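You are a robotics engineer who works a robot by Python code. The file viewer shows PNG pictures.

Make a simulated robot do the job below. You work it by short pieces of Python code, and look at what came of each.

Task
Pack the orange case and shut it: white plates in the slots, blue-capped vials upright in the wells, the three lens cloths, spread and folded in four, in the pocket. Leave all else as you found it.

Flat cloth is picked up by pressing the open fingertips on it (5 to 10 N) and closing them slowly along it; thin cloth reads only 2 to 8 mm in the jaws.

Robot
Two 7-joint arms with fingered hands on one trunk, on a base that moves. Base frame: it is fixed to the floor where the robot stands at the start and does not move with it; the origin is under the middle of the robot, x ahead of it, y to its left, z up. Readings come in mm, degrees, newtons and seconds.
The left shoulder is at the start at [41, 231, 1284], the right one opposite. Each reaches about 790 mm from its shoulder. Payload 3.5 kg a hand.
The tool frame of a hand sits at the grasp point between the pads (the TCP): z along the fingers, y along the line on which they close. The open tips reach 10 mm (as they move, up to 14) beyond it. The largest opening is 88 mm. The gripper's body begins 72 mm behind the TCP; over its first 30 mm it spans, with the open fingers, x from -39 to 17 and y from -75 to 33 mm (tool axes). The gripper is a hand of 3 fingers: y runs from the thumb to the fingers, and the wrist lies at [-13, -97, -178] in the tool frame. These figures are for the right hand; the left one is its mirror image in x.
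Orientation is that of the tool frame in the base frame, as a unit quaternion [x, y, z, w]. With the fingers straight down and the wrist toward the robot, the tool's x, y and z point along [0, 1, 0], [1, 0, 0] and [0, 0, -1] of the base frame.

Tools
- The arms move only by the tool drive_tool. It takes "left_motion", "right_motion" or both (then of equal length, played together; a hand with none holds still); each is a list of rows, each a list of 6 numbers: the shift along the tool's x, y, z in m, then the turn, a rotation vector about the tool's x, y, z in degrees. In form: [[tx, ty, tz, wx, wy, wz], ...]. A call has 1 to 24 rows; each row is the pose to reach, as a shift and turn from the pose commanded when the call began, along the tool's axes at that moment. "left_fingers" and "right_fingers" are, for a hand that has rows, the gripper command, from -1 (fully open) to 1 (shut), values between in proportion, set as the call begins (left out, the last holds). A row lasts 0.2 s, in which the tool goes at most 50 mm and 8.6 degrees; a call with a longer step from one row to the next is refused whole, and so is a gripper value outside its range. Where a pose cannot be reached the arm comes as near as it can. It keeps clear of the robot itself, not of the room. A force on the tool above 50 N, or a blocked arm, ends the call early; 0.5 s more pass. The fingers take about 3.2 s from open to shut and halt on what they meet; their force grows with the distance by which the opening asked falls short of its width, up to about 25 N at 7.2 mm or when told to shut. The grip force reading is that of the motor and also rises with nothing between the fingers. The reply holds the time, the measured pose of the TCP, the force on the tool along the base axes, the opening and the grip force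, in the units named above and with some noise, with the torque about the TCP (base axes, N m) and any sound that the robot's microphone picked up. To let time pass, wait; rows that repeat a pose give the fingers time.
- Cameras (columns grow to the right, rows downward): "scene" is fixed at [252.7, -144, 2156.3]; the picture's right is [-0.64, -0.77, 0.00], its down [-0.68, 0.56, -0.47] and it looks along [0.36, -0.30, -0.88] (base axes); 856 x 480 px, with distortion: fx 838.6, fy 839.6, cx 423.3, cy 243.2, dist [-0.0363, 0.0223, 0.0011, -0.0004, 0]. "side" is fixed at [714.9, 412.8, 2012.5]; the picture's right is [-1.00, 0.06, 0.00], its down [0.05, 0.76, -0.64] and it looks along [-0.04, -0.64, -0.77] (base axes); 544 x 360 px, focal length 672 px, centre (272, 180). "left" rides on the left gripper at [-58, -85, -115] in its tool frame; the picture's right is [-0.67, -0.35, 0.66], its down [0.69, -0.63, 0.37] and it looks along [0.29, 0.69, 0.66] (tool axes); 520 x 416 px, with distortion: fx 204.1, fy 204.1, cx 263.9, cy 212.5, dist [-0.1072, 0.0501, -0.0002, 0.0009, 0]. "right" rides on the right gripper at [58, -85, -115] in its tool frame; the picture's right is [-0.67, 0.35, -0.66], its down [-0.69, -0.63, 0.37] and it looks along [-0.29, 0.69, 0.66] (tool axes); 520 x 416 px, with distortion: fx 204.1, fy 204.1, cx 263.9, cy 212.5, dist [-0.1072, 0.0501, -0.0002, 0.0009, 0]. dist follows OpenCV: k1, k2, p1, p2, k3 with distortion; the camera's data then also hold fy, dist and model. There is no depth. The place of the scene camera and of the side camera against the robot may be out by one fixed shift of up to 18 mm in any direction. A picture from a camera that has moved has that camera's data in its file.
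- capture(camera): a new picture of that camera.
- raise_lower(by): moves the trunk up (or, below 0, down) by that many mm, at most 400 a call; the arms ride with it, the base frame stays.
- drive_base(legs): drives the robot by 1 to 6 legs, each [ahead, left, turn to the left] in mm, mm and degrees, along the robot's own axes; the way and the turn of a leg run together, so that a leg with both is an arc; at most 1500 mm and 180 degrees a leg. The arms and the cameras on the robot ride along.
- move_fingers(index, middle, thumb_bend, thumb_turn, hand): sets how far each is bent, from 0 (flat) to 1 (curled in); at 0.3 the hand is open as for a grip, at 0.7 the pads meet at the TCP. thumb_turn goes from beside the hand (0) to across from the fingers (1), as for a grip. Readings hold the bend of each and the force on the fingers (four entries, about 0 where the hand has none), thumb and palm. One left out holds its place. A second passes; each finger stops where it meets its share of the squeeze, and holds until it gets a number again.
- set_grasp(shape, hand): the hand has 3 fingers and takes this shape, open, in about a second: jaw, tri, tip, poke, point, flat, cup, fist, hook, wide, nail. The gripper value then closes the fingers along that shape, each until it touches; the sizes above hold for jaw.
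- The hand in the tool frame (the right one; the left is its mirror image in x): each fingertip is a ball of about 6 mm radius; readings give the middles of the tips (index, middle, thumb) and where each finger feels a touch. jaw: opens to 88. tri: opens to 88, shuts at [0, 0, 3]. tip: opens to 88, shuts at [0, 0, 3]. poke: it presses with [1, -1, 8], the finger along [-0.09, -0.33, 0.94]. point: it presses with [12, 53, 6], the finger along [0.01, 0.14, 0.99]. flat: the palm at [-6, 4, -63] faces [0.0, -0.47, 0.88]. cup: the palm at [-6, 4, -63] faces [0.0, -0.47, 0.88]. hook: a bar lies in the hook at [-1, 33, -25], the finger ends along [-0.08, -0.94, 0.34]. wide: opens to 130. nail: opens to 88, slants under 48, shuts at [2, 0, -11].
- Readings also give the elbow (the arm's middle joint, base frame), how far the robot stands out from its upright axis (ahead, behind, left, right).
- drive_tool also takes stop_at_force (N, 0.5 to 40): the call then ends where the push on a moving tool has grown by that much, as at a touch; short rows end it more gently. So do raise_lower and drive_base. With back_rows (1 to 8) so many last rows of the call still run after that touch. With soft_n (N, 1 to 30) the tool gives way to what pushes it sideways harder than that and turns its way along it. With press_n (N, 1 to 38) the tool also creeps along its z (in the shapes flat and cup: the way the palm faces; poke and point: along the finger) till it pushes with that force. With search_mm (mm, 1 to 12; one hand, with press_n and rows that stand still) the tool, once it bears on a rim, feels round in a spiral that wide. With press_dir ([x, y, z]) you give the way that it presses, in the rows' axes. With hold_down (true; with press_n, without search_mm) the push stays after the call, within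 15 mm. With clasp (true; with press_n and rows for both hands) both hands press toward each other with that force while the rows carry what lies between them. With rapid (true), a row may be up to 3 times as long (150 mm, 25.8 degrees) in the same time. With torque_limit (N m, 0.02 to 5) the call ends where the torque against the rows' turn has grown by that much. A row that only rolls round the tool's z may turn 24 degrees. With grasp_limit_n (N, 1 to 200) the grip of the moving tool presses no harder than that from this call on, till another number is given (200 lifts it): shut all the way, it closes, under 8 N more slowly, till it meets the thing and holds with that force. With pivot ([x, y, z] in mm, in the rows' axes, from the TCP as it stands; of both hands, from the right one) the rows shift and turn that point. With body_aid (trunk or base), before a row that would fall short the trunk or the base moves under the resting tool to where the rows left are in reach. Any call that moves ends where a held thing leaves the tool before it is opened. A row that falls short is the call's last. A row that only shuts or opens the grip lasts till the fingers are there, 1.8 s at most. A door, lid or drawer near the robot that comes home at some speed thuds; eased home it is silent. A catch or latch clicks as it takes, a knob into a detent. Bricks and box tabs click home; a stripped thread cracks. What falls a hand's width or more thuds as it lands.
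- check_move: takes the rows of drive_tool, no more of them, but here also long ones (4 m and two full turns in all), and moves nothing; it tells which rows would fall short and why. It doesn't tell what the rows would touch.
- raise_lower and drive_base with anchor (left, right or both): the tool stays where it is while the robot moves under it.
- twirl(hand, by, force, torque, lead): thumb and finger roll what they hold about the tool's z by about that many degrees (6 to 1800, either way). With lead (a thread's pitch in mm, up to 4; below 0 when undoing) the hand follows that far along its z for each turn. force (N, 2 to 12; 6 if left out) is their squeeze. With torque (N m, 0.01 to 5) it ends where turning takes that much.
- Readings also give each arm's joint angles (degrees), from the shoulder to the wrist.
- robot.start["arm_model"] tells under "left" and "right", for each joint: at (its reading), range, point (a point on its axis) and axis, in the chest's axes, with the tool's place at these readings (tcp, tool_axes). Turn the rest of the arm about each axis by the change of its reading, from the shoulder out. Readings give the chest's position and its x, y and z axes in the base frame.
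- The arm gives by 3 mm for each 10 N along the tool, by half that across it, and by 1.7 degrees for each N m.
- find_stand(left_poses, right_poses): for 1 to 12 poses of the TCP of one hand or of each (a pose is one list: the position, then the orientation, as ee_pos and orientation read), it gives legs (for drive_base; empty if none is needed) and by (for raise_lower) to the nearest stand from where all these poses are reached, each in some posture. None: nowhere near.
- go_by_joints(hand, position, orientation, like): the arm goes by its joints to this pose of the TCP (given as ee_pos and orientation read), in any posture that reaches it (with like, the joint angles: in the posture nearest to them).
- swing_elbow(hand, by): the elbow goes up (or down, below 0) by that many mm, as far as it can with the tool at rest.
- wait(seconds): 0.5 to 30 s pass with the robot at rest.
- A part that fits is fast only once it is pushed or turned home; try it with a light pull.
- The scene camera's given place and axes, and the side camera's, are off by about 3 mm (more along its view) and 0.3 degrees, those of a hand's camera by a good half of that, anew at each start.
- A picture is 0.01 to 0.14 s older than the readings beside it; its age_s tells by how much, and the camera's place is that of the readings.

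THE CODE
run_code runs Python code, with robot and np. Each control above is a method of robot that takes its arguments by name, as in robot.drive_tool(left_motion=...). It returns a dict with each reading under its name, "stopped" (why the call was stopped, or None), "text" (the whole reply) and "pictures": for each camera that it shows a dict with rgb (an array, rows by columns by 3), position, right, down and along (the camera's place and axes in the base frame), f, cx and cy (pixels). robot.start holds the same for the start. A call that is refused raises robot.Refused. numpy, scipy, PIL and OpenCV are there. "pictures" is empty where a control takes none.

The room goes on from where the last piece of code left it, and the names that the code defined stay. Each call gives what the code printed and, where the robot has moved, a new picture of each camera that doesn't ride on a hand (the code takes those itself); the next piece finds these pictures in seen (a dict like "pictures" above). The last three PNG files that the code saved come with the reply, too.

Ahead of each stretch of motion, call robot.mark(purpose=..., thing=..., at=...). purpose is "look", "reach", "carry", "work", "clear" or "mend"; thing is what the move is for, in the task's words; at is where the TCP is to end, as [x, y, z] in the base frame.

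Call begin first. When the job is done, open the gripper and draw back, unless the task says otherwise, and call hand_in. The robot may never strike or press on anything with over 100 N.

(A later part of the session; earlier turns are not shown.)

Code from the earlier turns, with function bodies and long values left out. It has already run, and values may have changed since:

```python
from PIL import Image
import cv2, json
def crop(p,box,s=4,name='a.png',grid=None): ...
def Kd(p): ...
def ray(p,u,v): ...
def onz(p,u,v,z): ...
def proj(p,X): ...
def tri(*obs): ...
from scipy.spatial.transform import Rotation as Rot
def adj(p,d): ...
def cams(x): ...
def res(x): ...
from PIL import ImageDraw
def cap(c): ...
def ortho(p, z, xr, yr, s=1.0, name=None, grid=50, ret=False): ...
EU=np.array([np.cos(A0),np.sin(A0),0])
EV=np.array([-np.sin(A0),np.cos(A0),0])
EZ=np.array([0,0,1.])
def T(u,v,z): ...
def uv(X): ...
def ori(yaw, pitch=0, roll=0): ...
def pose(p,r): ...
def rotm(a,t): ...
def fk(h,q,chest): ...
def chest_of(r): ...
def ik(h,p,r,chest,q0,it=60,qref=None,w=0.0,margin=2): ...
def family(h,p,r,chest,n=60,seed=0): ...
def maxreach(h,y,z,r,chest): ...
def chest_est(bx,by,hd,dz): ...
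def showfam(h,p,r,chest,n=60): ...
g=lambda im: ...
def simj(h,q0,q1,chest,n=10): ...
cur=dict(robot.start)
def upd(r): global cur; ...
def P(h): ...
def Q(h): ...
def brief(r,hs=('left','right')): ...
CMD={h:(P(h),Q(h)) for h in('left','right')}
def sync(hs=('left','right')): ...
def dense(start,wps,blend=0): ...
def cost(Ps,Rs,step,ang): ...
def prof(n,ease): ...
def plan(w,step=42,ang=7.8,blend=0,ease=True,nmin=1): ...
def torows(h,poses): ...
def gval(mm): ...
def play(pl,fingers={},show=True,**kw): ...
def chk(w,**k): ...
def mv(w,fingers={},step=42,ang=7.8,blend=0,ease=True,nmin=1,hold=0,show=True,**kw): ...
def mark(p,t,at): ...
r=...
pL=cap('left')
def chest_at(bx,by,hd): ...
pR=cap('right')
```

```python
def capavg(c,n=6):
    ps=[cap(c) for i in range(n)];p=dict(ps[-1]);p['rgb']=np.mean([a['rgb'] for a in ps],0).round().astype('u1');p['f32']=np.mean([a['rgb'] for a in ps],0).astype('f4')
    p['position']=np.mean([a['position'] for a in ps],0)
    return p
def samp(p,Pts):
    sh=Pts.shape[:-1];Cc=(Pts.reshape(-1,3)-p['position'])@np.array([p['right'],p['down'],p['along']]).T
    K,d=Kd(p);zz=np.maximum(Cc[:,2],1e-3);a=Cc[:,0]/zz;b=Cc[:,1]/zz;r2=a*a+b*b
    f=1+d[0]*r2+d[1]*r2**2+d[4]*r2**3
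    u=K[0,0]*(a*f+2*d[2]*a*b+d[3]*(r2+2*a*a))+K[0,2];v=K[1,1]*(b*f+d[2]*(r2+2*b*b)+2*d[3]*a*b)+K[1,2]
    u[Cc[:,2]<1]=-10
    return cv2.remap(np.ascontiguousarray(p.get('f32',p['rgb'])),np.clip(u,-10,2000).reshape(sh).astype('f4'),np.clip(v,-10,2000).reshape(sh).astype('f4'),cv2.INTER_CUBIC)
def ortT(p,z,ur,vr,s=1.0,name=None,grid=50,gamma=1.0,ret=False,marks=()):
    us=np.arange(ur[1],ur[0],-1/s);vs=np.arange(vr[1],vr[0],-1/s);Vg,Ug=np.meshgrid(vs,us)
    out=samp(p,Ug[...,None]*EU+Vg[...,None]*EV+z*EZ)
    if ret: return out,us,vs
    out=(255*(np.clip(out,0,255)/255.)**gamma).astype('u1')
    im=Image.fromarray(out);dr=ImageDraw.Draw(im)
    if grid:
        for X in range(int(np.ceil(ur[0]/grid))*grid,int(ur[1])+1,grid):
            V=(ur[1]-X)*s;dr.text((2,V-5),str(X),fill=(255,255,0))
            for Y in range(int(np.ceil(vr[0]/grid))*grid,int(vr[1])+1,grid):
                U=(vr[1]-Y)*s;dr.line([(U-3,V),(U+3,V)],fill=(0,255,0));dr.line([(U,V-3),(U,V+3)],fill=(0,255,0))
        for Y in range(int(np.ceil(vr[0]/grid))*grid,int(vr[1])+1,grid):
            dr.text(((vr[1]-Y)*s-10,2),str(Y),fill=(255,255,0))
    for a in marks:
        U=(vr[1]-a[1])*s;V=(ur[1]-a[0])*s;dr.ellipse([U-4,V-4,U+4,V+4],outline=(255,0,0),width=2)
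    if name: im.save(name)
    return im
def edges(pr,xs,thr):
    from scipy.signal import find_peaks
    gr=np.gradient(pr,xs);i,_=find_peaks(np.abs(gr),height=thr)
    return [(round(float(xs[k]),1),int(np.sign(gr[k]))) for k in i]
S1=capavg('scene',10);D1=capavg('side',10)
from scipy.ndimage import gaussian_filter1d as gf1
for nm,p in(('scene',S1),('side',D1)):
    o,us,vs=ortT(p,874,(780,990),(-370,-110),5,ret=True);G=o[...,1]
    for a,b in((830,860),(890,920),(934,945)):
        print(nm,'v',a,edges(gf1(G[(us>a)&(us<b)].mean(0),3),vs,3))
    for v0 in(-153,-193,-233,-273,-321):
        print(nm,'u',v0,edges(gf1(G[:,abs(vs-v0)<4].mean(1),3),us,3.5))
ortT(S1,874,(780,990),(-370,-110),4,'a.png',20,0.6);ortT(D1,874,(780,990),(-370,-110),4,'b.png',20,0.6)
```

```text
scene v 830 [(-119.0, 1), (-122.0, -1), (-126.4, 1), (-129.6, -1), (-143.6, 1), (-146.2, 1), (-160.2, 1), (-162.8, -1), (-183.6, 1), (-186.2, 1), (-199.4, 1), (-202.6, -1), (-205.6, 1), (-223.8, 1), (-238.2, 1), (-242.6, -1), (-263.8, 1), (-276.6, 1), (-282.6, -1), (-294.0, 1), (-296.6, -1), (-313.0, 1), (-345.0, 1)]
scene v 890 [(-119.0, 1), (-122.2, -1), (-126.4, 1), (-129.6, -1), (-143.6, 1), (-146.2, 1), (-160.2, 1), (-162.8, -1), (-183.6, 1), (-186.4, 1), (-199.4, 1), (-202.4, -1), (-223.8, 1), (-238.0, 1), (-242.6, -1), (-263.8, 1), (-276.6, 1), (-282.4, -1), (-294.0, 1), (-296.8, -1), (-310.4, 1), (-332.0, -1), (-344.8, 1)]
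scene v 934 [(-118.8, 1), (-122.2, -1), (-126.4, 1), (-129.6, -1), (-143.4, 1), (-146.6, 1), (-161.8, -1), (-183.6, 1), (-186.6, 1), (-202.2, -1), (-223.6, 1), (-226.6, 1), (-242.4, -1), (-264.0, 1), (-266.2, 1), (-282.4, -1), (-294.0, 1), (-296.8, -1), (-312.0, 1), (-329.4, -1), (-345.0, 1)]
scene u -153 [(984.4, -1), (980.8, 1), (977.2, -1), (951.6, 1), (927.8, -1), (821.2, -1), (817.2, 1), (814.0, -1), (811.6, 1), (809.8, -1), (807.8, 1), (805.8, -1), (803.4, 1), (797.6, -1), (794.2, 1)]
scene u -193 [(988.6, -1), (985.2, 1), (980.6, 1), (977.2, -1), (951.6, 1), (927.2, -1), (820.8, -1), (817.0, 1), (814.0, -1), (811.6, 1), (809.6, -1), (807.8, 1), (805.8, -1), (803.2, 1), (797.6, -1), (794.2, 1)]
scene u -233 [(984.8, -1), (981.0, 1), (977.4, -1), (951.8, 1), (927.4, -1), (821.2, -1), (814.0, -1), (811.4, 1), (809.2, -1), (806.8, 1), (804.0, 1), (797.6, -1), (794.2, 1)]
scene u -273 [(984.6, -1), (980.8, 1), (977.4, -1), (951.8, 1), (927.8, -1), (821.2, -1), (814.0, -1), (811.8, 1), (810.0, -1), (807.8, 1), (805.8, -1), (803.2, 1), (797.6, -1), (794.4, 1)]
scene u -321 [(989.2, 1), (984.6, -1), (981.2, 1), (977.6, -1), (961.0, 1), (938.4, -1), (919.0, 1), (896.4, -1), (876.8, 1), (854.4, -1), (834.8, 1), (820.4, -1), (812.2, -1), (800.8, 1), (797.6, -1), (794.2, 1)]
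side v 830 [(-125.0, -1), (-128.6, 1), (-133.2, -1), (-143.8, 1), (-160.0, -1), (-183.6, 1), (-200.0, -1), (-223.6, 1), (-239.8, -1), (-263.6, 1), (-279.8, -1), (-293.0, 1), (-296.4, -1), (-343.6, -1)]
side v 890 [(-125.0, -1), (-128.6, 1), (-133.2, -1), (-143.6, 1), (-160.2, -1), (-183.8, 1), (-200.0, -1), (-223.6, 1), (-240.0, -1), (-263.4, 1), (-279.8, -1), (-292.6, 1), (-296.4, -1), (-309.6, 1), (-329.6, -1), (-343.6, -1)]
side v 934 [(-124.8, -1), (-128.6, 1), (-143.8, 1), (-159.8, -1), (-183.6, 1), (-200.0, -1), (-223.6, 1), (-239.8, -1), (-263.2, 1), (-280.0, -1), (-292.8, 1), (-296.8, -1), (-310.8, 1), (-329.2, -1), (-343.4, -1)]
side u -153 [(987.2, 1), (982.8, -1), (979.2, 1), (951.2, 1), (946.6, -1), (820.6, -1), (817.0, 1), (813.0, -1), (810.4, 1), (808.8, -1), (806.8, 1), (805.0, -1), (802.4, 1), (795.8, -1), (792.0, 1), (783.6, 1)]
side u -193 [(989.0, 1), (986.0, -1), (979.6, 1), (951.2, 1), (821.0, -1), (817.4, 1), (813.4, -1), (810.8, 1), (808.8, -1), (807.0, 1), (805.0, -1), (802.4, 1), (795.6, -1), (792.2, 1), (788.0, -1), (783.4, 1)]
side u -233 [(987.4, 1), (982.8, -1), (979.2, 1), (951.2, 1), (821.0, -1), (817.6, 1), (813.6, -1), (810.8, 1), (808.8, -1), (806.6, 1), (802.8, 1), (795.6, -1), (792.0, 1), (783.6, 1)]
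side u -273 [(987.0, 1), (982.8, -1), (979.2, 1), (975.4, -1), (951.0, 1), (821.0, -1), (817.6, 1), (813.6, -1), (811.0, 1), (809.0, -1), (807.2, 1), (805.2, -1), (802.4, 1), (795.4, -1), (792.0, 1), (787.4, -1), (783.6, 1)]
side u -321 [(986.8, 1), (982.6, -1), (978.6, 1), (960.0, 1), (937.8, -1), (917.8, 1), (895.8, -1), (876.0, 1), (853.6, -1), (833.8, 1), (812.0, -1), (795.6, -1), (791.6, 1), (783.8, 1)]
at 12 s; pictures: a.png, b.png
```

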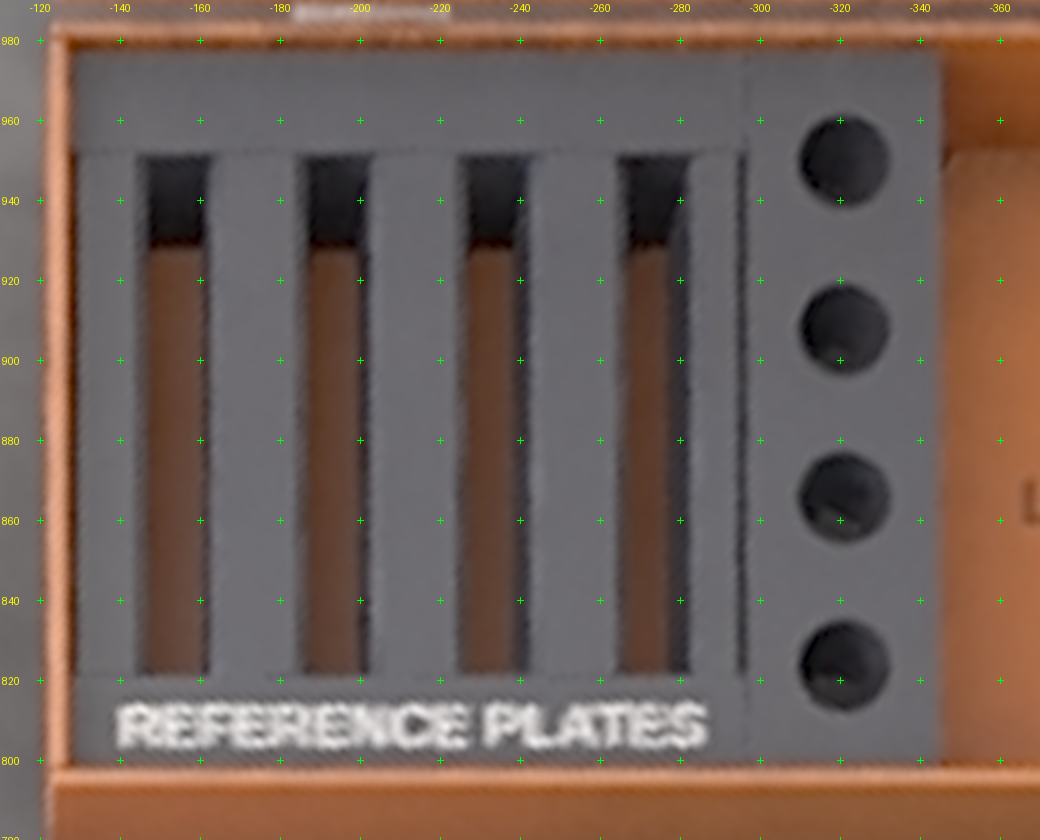

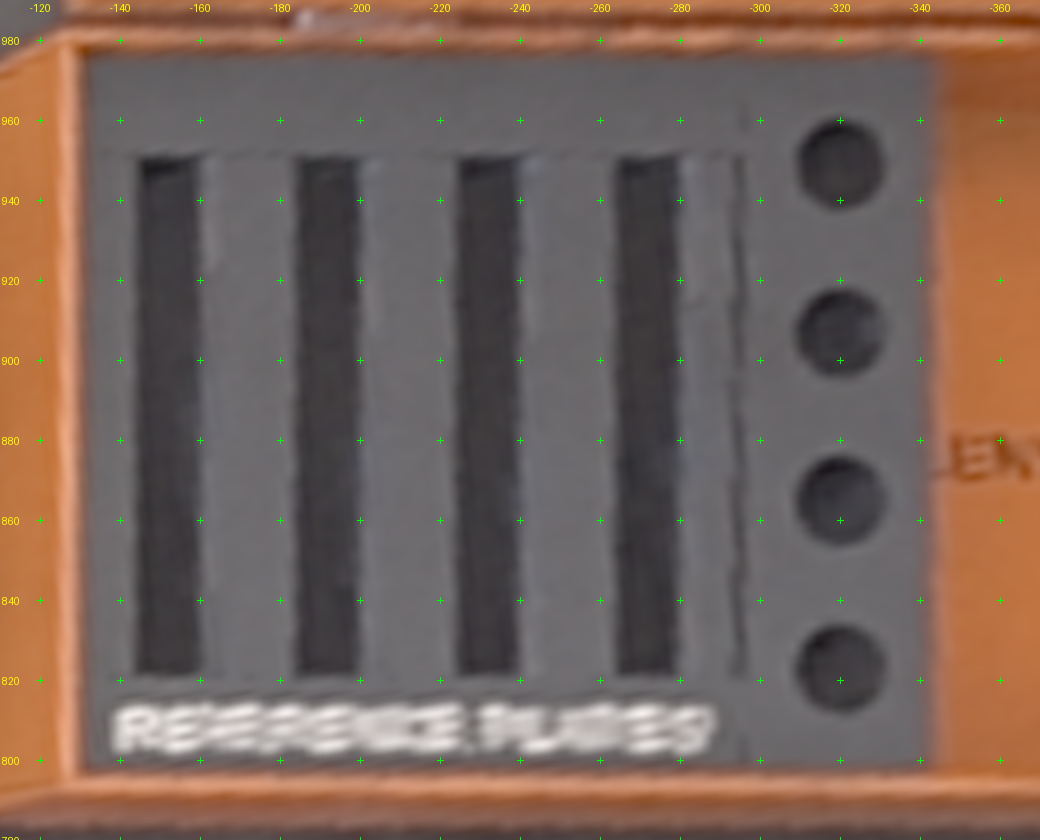

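```python
def ortB(p,z,xr,yr,s=5):
    xs=np.arange(xr[1],xr[0],-1/s);ys=np.arange(yr[1],yr[0],-1/s);Yg,Xg=np.meshgrid(ys,xs)
    return samp(p,np.stack([Xg,Yg,np.full_like(Xg,z)],-1)),xs,ys
for nm,p in(('scene',S1),('side',D1)):
    o,xs,ys=ortB(p,910,(810,975),(-215,-55));G=o[...,1]
    for a,b in((-195,-180),(-145,-130),(-95,-80)):
        print(nm,'x',a,edges(gf1(G[:,(ys>a)&(ys<b)].mean(1),3),xs,20))
    for x0 in(835,875,915,955):
        print(nm,'y',x0,edges(gf1(G[abs(xs-x0)<2.5].mean(0),3),ys,20))
mark('reach','white plates',[834,-137,940])
r=upd(robot.drive_base(legs=[[100,-92,0]]));brief(r);print(r['robot x, y, heading'],r['chest position']);sync()
if not r['stopped']:
    r=mv({'right':[([834,-137,940],ori(0.6))]},{'right':gval(25)},nmin=6,hold=2);print(r['right_fingertips'])
    pL=capavg('left',4);pR=capavg('right',4)
    crop(pR,(130,120,390,380),4,'a.png',20);crop(pL,(120,20,300,200),6,'b.png',20)
```

```text
scene x -195 [(961.6, -1), (949.0, 1), (921.6, -1), (909.0, 1), (881.6, -1), (869.0, 1), (841.6, -1), (829.0, 1)]
scene x -145 [(960.8, -1), (948.4, 1), (920.8, -1), (908.0, 1), (880.8, -1), (868.2, 1), (840.8, -1), (828.2, 1)]
scene x -95 [(960.0, -1), (947.4, 1), (920.0, -1), (907.4, 1), (880.0, -1), (867.4, 1), (840.2, -1), (827.2, 1)]
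scene y 835 [(-71.2, -1), (-75.4, -1), (-198.8, 1), (-202.4, 1)]
scene y 875 [(-70.8, -1), (-74.8, -1), (-198.2, 1)]
scene y 915 [(-70.2, -1), (-74.2, -1), (-197.4, 1), (-201.2, 1)]
scene y 955 [(-73.4, -1), (-197.2, 1)]
side x -195 [(962.2, -1), (948.2, 1), (922.2, -1), (908.0, 1), (882.0, -1), (868.2, 1), (842.2, -1), (828.2, 1)]
side x -145 [(961.6, -1), (947.4, 1), (921.4, -1), (907.2, 1), (881.2, -1), (867.6, 1), (841.6, -1), (827.2, 1), (814.0, -1)]
side x -95 []
side y 835 [(-109.2, -1), (-197.6, 1)]
side y 875 [(-111.4, -1), (-197.4, 1)]
side y 915 [(-113.8, -1), (-196.2, 1)]
side y 955 [(-116.0, -1), (-196.0, 1)]
t=14.3 stopped=None
 left [610.7, 256.0, 1031.7] uv=[ 557.   358.2 1031.7] yaw,roll,pitch=[-55.1  -0.1   0.1] F=[2.1, 0.0, -1.1] gap=87.6 gf=0.0 ff=[0.0, 0.1, 0.0, 0.0, 0.0, 0.0]
    q=[67.6, 121.2, -39.4, 131.6, 151.1, -60.9, -7.6] elbow_uv=[ 227.  540. 1213.]
 right [794.5, -154.1, 1000.6] uv=[ 809.2  -13.8 1000.6] yaw,roll,pitch=[ 0.2 -0.1 -0.1] F=[-1.5, -0.8, -1.4] gap=87.6 gf=0.1 ff=[0.1, 0.0, 0.0, 0.0, 0.1, 0.0]
    q=[98.7, 63.2, -63.8, 110.7, 98.8, -101.6, 101.5] elbow_uv=[ 639. -319. 1140.]
[232.4, -13.9, 0.1] [273.5, -14.9, 1079.3]
t=16.1 stopped=None
 right [834.0, -136.9, 939.8] uv=[845.1  10.  939.8] yaw,roll,pitch=[ 0.6  0.2 -0.1] F=[-1.9, 0.1, -0.2] gap=23.2 gf=0.1 ff=[0.1, 0.1, 0.0, 0.1, 0.0, 0.0]
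    q=[92.3, 55.6, -65.4, 102.1, 87.2, -94.5, 96.5] elbow_uv=[ 655. -293. 1099.]
  * left_mean force: [3.01, 0.54, -2.02]
  * right_mean force: [-1.6, 0.1, -0.05]
  * right joints allow a turn about the tool's z of: [90.0, -130.0]
[[5.3, 18.0, 4.6], [-8.9, 18.5, 3.0], [-0.1, -19.0, 3.2]]
at 16 s; pictures: scene, side, a.png, b.png
```

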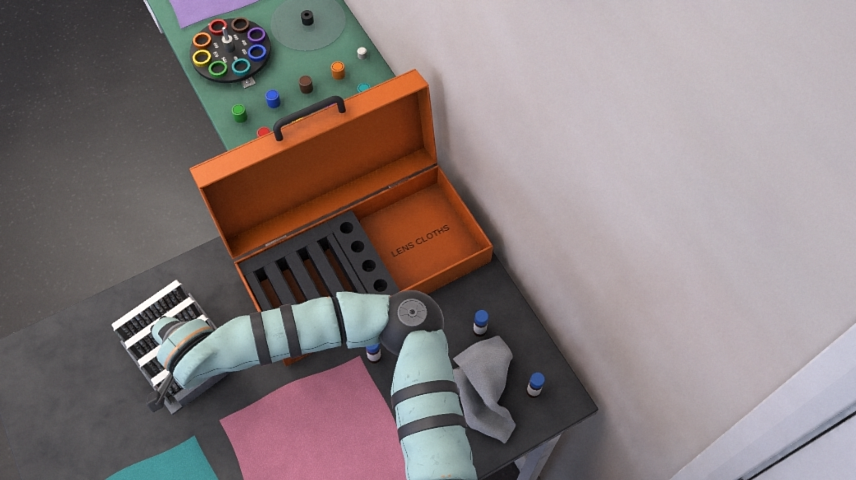

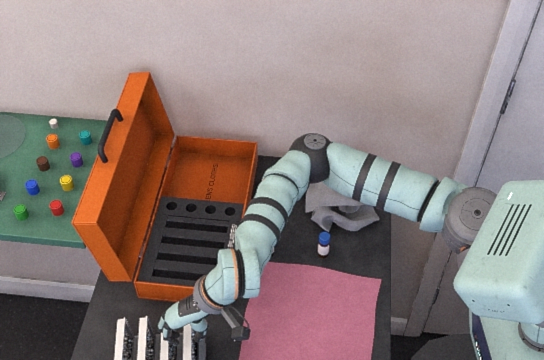

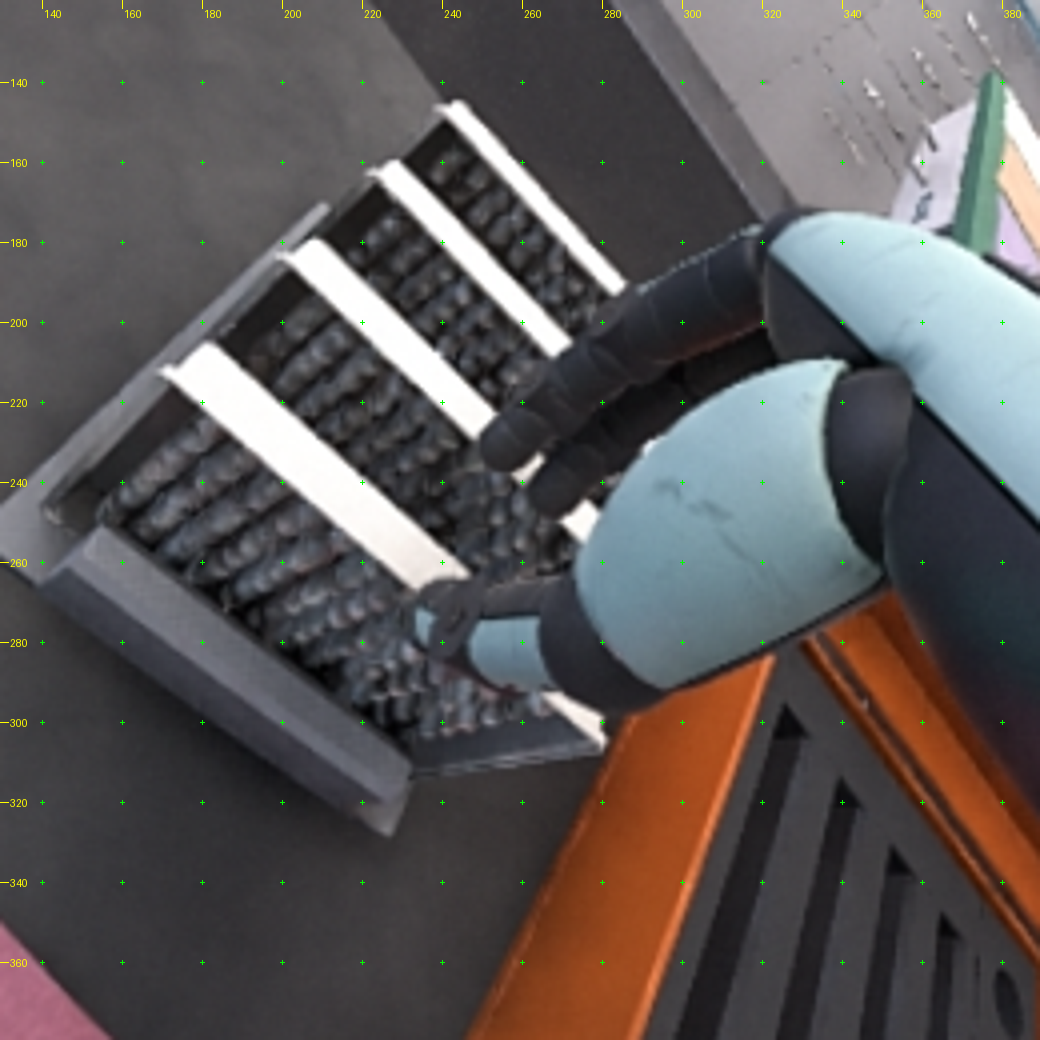

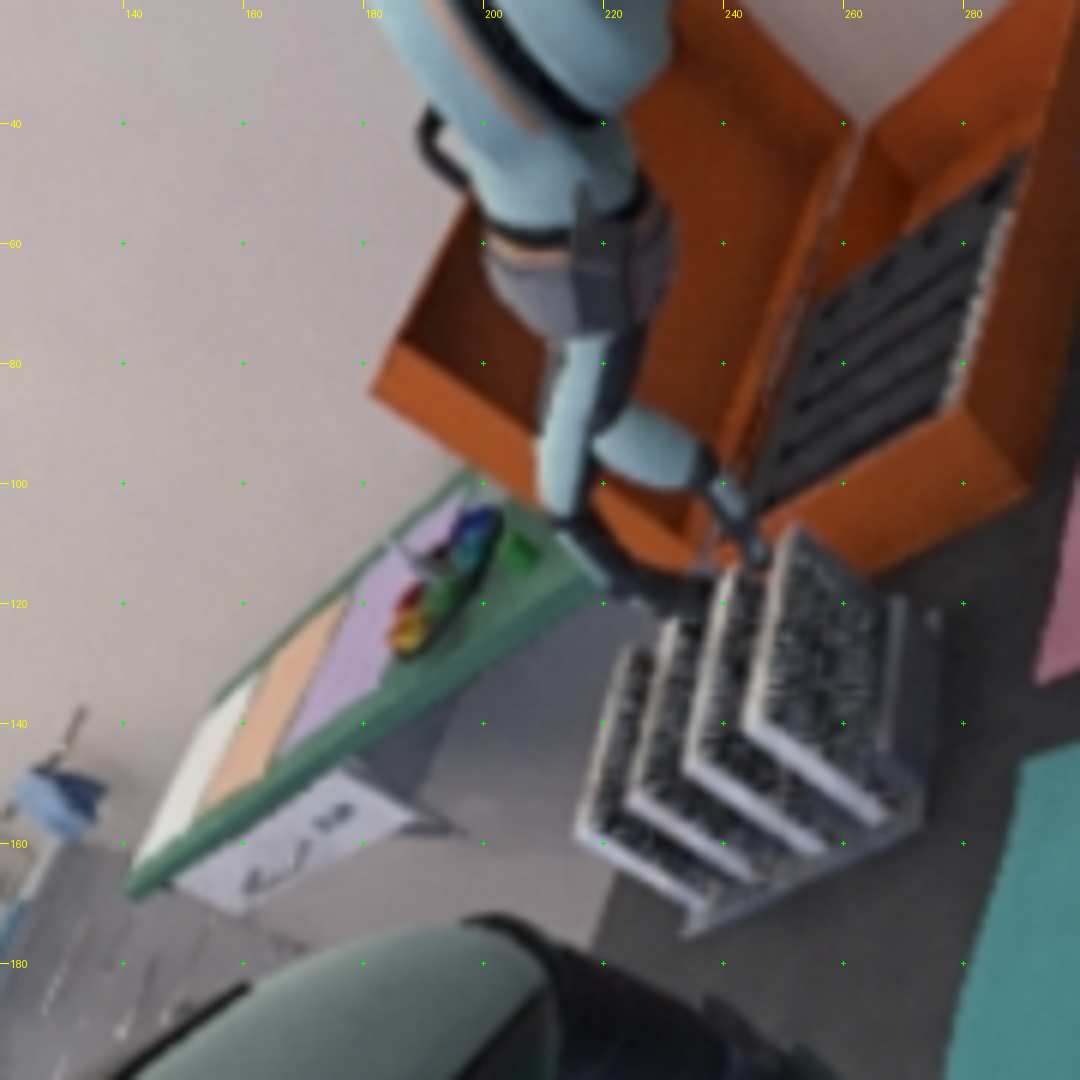

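```python
def overlay(p,segs,box,s=5,name='a.png',gamma=1.0):
    rgb=(255*(p['rgb']/255.)**gamma).astype('u1')
    im=crop(rgb,box,s,None,20);d=ImageDraw.Draw(im)
    for sg,col in segs:
        sg=np.array(sg,float);pts=np.vstack([np.linspace(a,b,8) for a,b in zip(sg[:-1],sg[1:])])
        q=(proj(p,pts)-box[:2]+0.5)*s;d.line([tuple(a) for a in q],fill=col,width=1)
    im.save(name)
def rect(c,e1,e2,a,b): return [c+i*a*e1+j*b*e2 for i,j in((1,1),(1,-1),(-1,-1),(-1,1),(1,1))]
def circ(c,r_): return [np.array(c)+r_*np.array([np.cos(t),np.sin(t),0]) for t in np.linspace(0,2*np.pi,17)]
pn=np.array([np.cos(np.radians(.9)),np.sin(np.radians(.9)),0]);pl_=np.cross(EZ,pn)
PL=[np.array([834.3+40*i,-137.1+0.62*i,0]) for i in range(4)]
SV=[-154.2-40*i for i in range(4)];SU=886.3;WU=[823.5,865.6,907.7,949.7];WV=-321.1
def casesegs():
    return [(rect(T(SU,v,874),EU,EV,65.2,10.4),(0,255,0)) for v in SV]+[(circ(T(u,WV,874),11.3),(0,255,0)) for u in WU]
segs=casesegs()
for c in PL:
    segs+=[(rect(c-7.2*pn+EZ*(912-42.75),pl_,EZ,63.9,42.75),(255,0,0)),(rect(c+1.2*pn+EZ*910,pl_,pn,61.9,6),(0,0,255))]
overlay(pR,segs,(130,130,410,410),5,'a.png',0.8)
overlay(cap('side'),segs,(100,280,230,360),9,'b.png',0.8)
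```

```text
at 16 s; pictures: a.png, b.png
```

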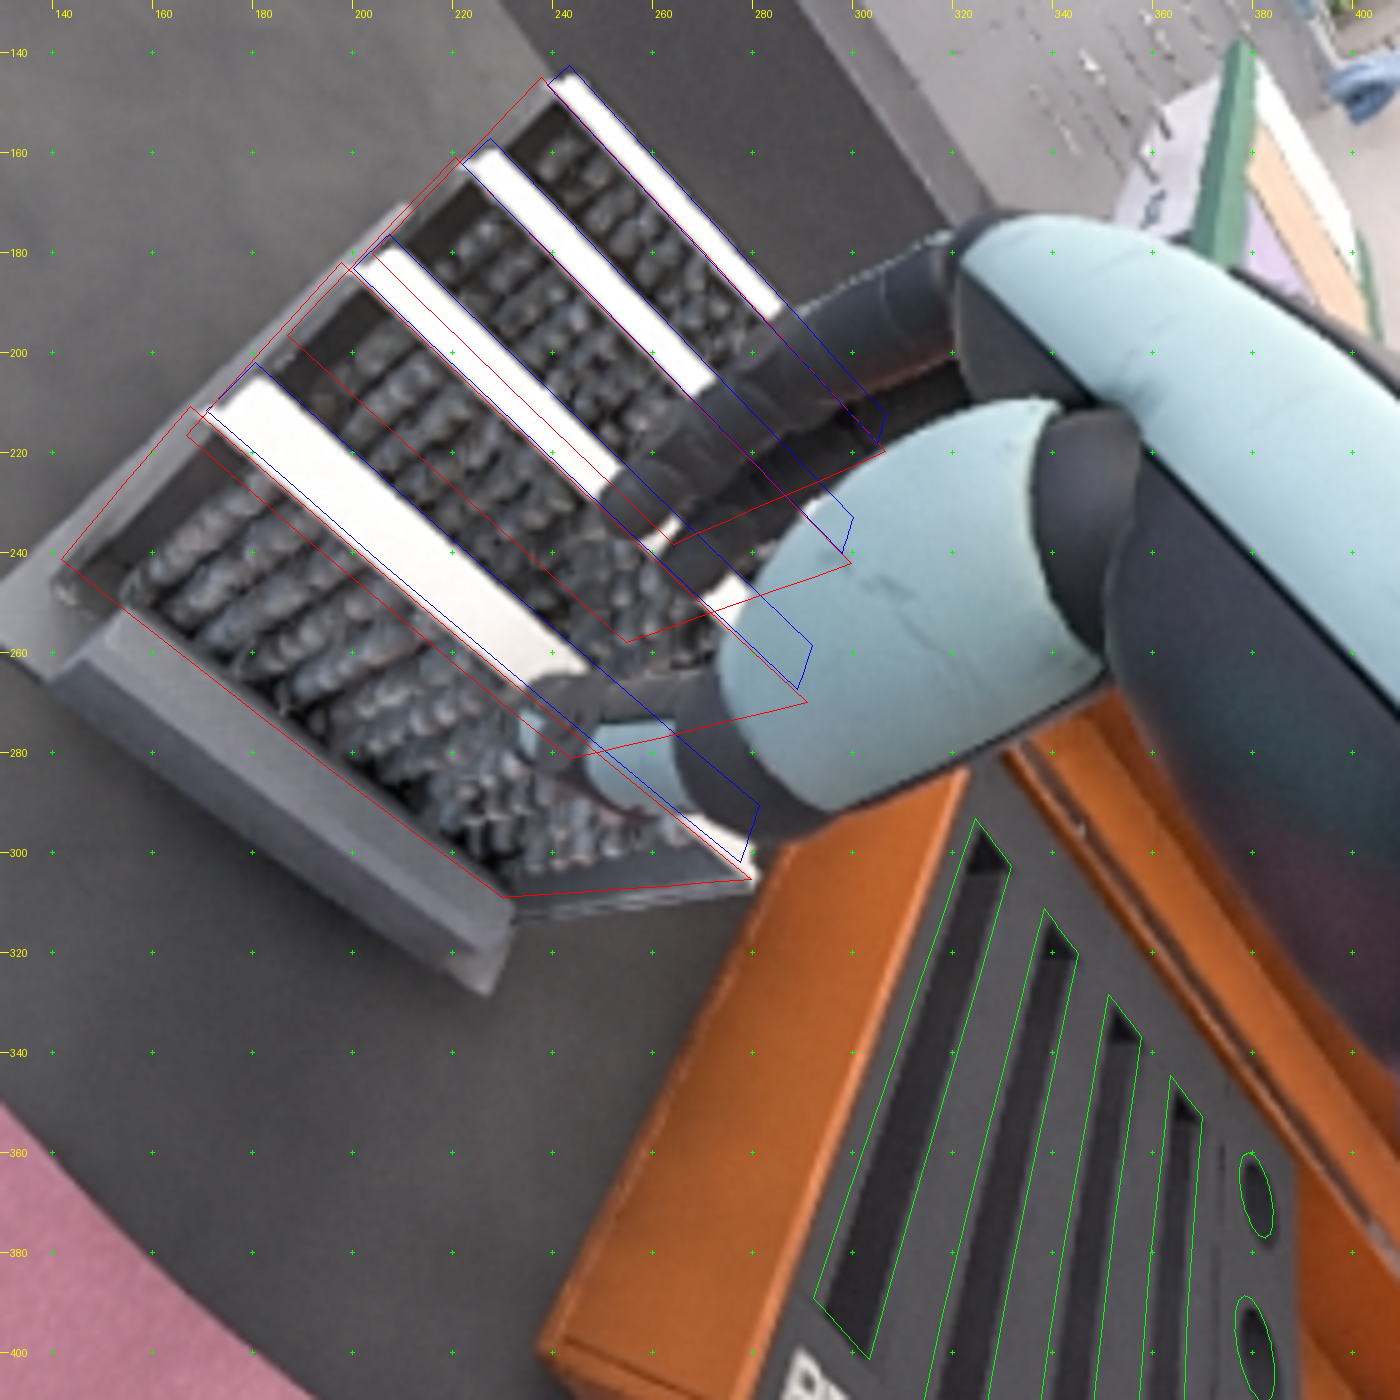

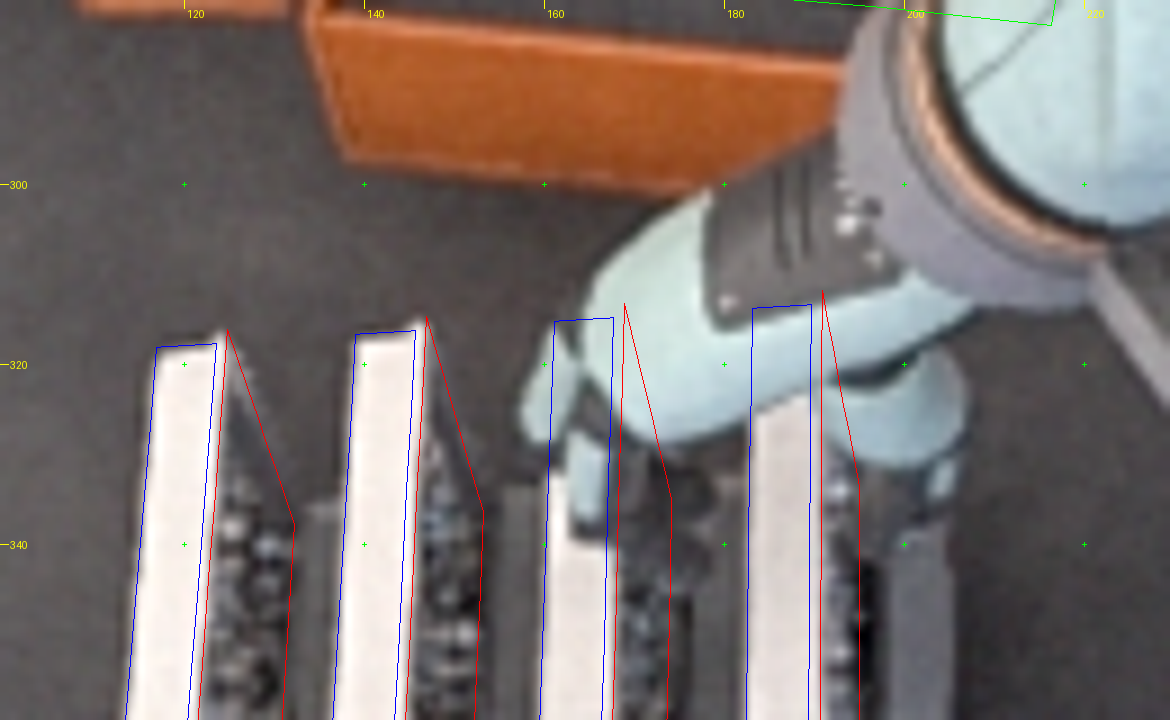

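```python
VIEWS={'R1':pR,'L1':pL}
p1=np.array([834.0,-137.6,902.5])
mark('reach','white plate',p1)
r=mv({'right':[(p1,ori(0.9))]},step=12,stop_at_force=7)
if not r['stopped']:
    r=play({'right':[CMD['right']]*3},{'right':1.0},grasp_limit_n=15);print(r['right_fingertips'])
    pR=capavg('right',4);VIEWS['R2']=pR
    overlay(pR,segs,(110,130,390,410),5,'a.png',0.8)
```

```text
t=18.0 stopped=None
 right [833.1, -137.0, 903.7] uv=[844.2   9.7 903.7] yaw,roll,pitch=[0.6 0.2 0.1] F=[-4.5, 1.1, 2.0] gap=24.0 gf=0.1 ff=[0.0, 3.0, 0.1, 0.0, 0.1, 0.1]
    q=[88.3, 54.5, -66.5, 102.5, 81.4, -91.4, 97.0] elbow_uv=[ 654. -294. 1078.]
  * right_touch: [None, [-8.9, 37.1, -6.7], None]
  * right joints allow a turn about the tool's z of: [90.0, -140.0]
t=19.5 stopped=None
 right [834.3, -137.4, 902.1] uv=[845.5   9.6 902.1] yaw,roll,pitch=[1.1 0.2 0.1] F=[-1.5, 0.0, -2.0] gap=8.0 gf=15.2 ff=[9.5, 4.5, 0.1, 0.1, 14.0, 0.1]
    q=[88.1, 54.5, -66.4, 102.4, 81.2, -91.0, 96.2] elbow_uv=[ 654. -295. 1077.]
  * left_mean force: [3.88, 0.26, -1.91]
  * right_mean force: [-1.75, 0.29, -0.71]
  * right_touch: [[4.5, 5.2, 3.4], [-8.7, 4.8, 3.2], [-0.3, -9.1, 1.7]]
  * right joints allow a turn about the tool's z of: [90.0, -140.0]
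[[3.5, 7.9, 3.4], [-9.8, 8.8, 3.5], [-1.0, -13.2, 2.6]]
at 20 s; pictures: scene, side, a.png
```

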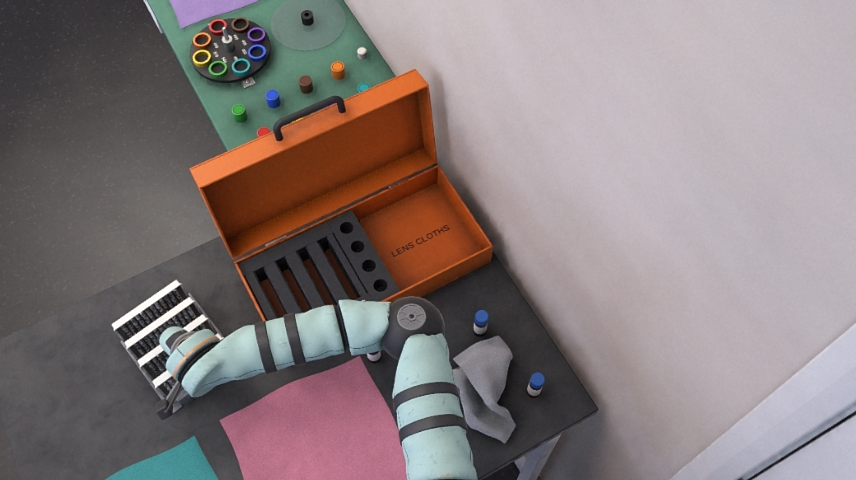

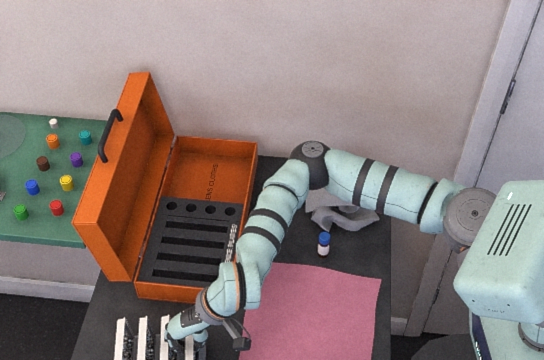

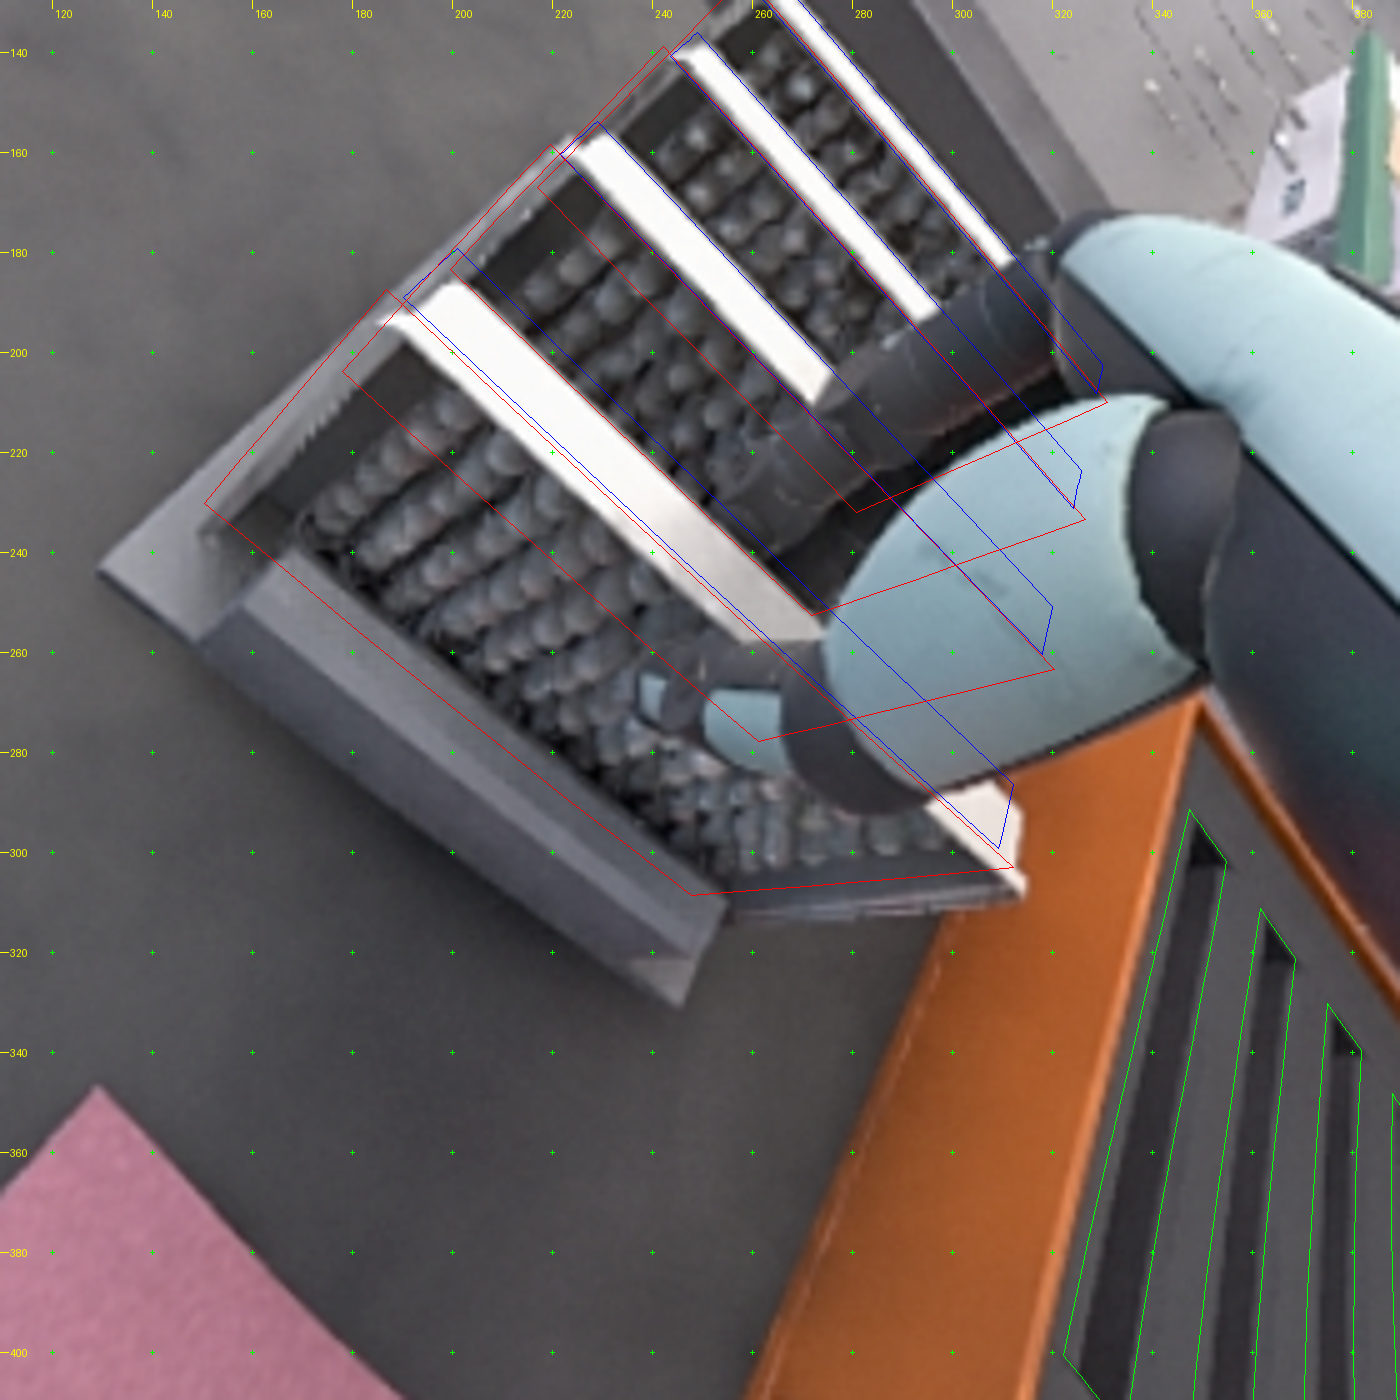

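```python
hov=T(SU,SV[0]+2,965)
w={'right':[(p1+[0,0,95],ori(0.9)),((p1+hov)/2*[1,1,0]+[-10,0,1005],ori(40)),(hov+[0,0,25],ori(80)),(hov,ori(80))]}
c=chk(w,blend=15);print(c)
if 'every row' in c:
    mark('carry','white plate',hov)
    r=mv(w,step=32,blend=15,hold=1);print(r['right_fingertips'])
    pR=capavg('right',6);VIEWS['R3']=pR
    overlay(pR,casesegs(),(110,130,390,410),5,'a.png',0.7)
    pD=capavg('side',4);crop(pD,(120,180,260,310),8,'b.png',20)
    pS=capavg('scene',4);crop(pS,(210,210,370,370),7,'c.png',20)
```

```text
every row is in reach
t=23.1 stopped=None
 right [846.8, -304.2, 964.5] uv=[ 886.8 -152.5  964.5] yaw,roll,pitch=[80.  -0.  -0.2] F=[-0.5, -0.7, 0.6] gap=6.4 gf=15.1 ff=[9.7, 5.0, 0.0, 0.0, 14.7, 0.1]
    q=[79.8, 61.0, -39.5, 62.1, 143.3, -109.1, -25.6] elbow_uv=[ 633. -338. 1069.]
  * right_touch: [[6.7, 4.2, 3.8], [-9.1, 4.8, 3.3], [0.2, -8.6, 2.9]]
  * right joints allow a turn about the tool's z of: [190.0, -30.0]
[[6.0, 8.4, 3.7], [-9.8, 8.8, 3.5], [-1.0, -13.2, 2.6]]
at 23 s; pictures: scene, side, a.png, b.png, c.png
```

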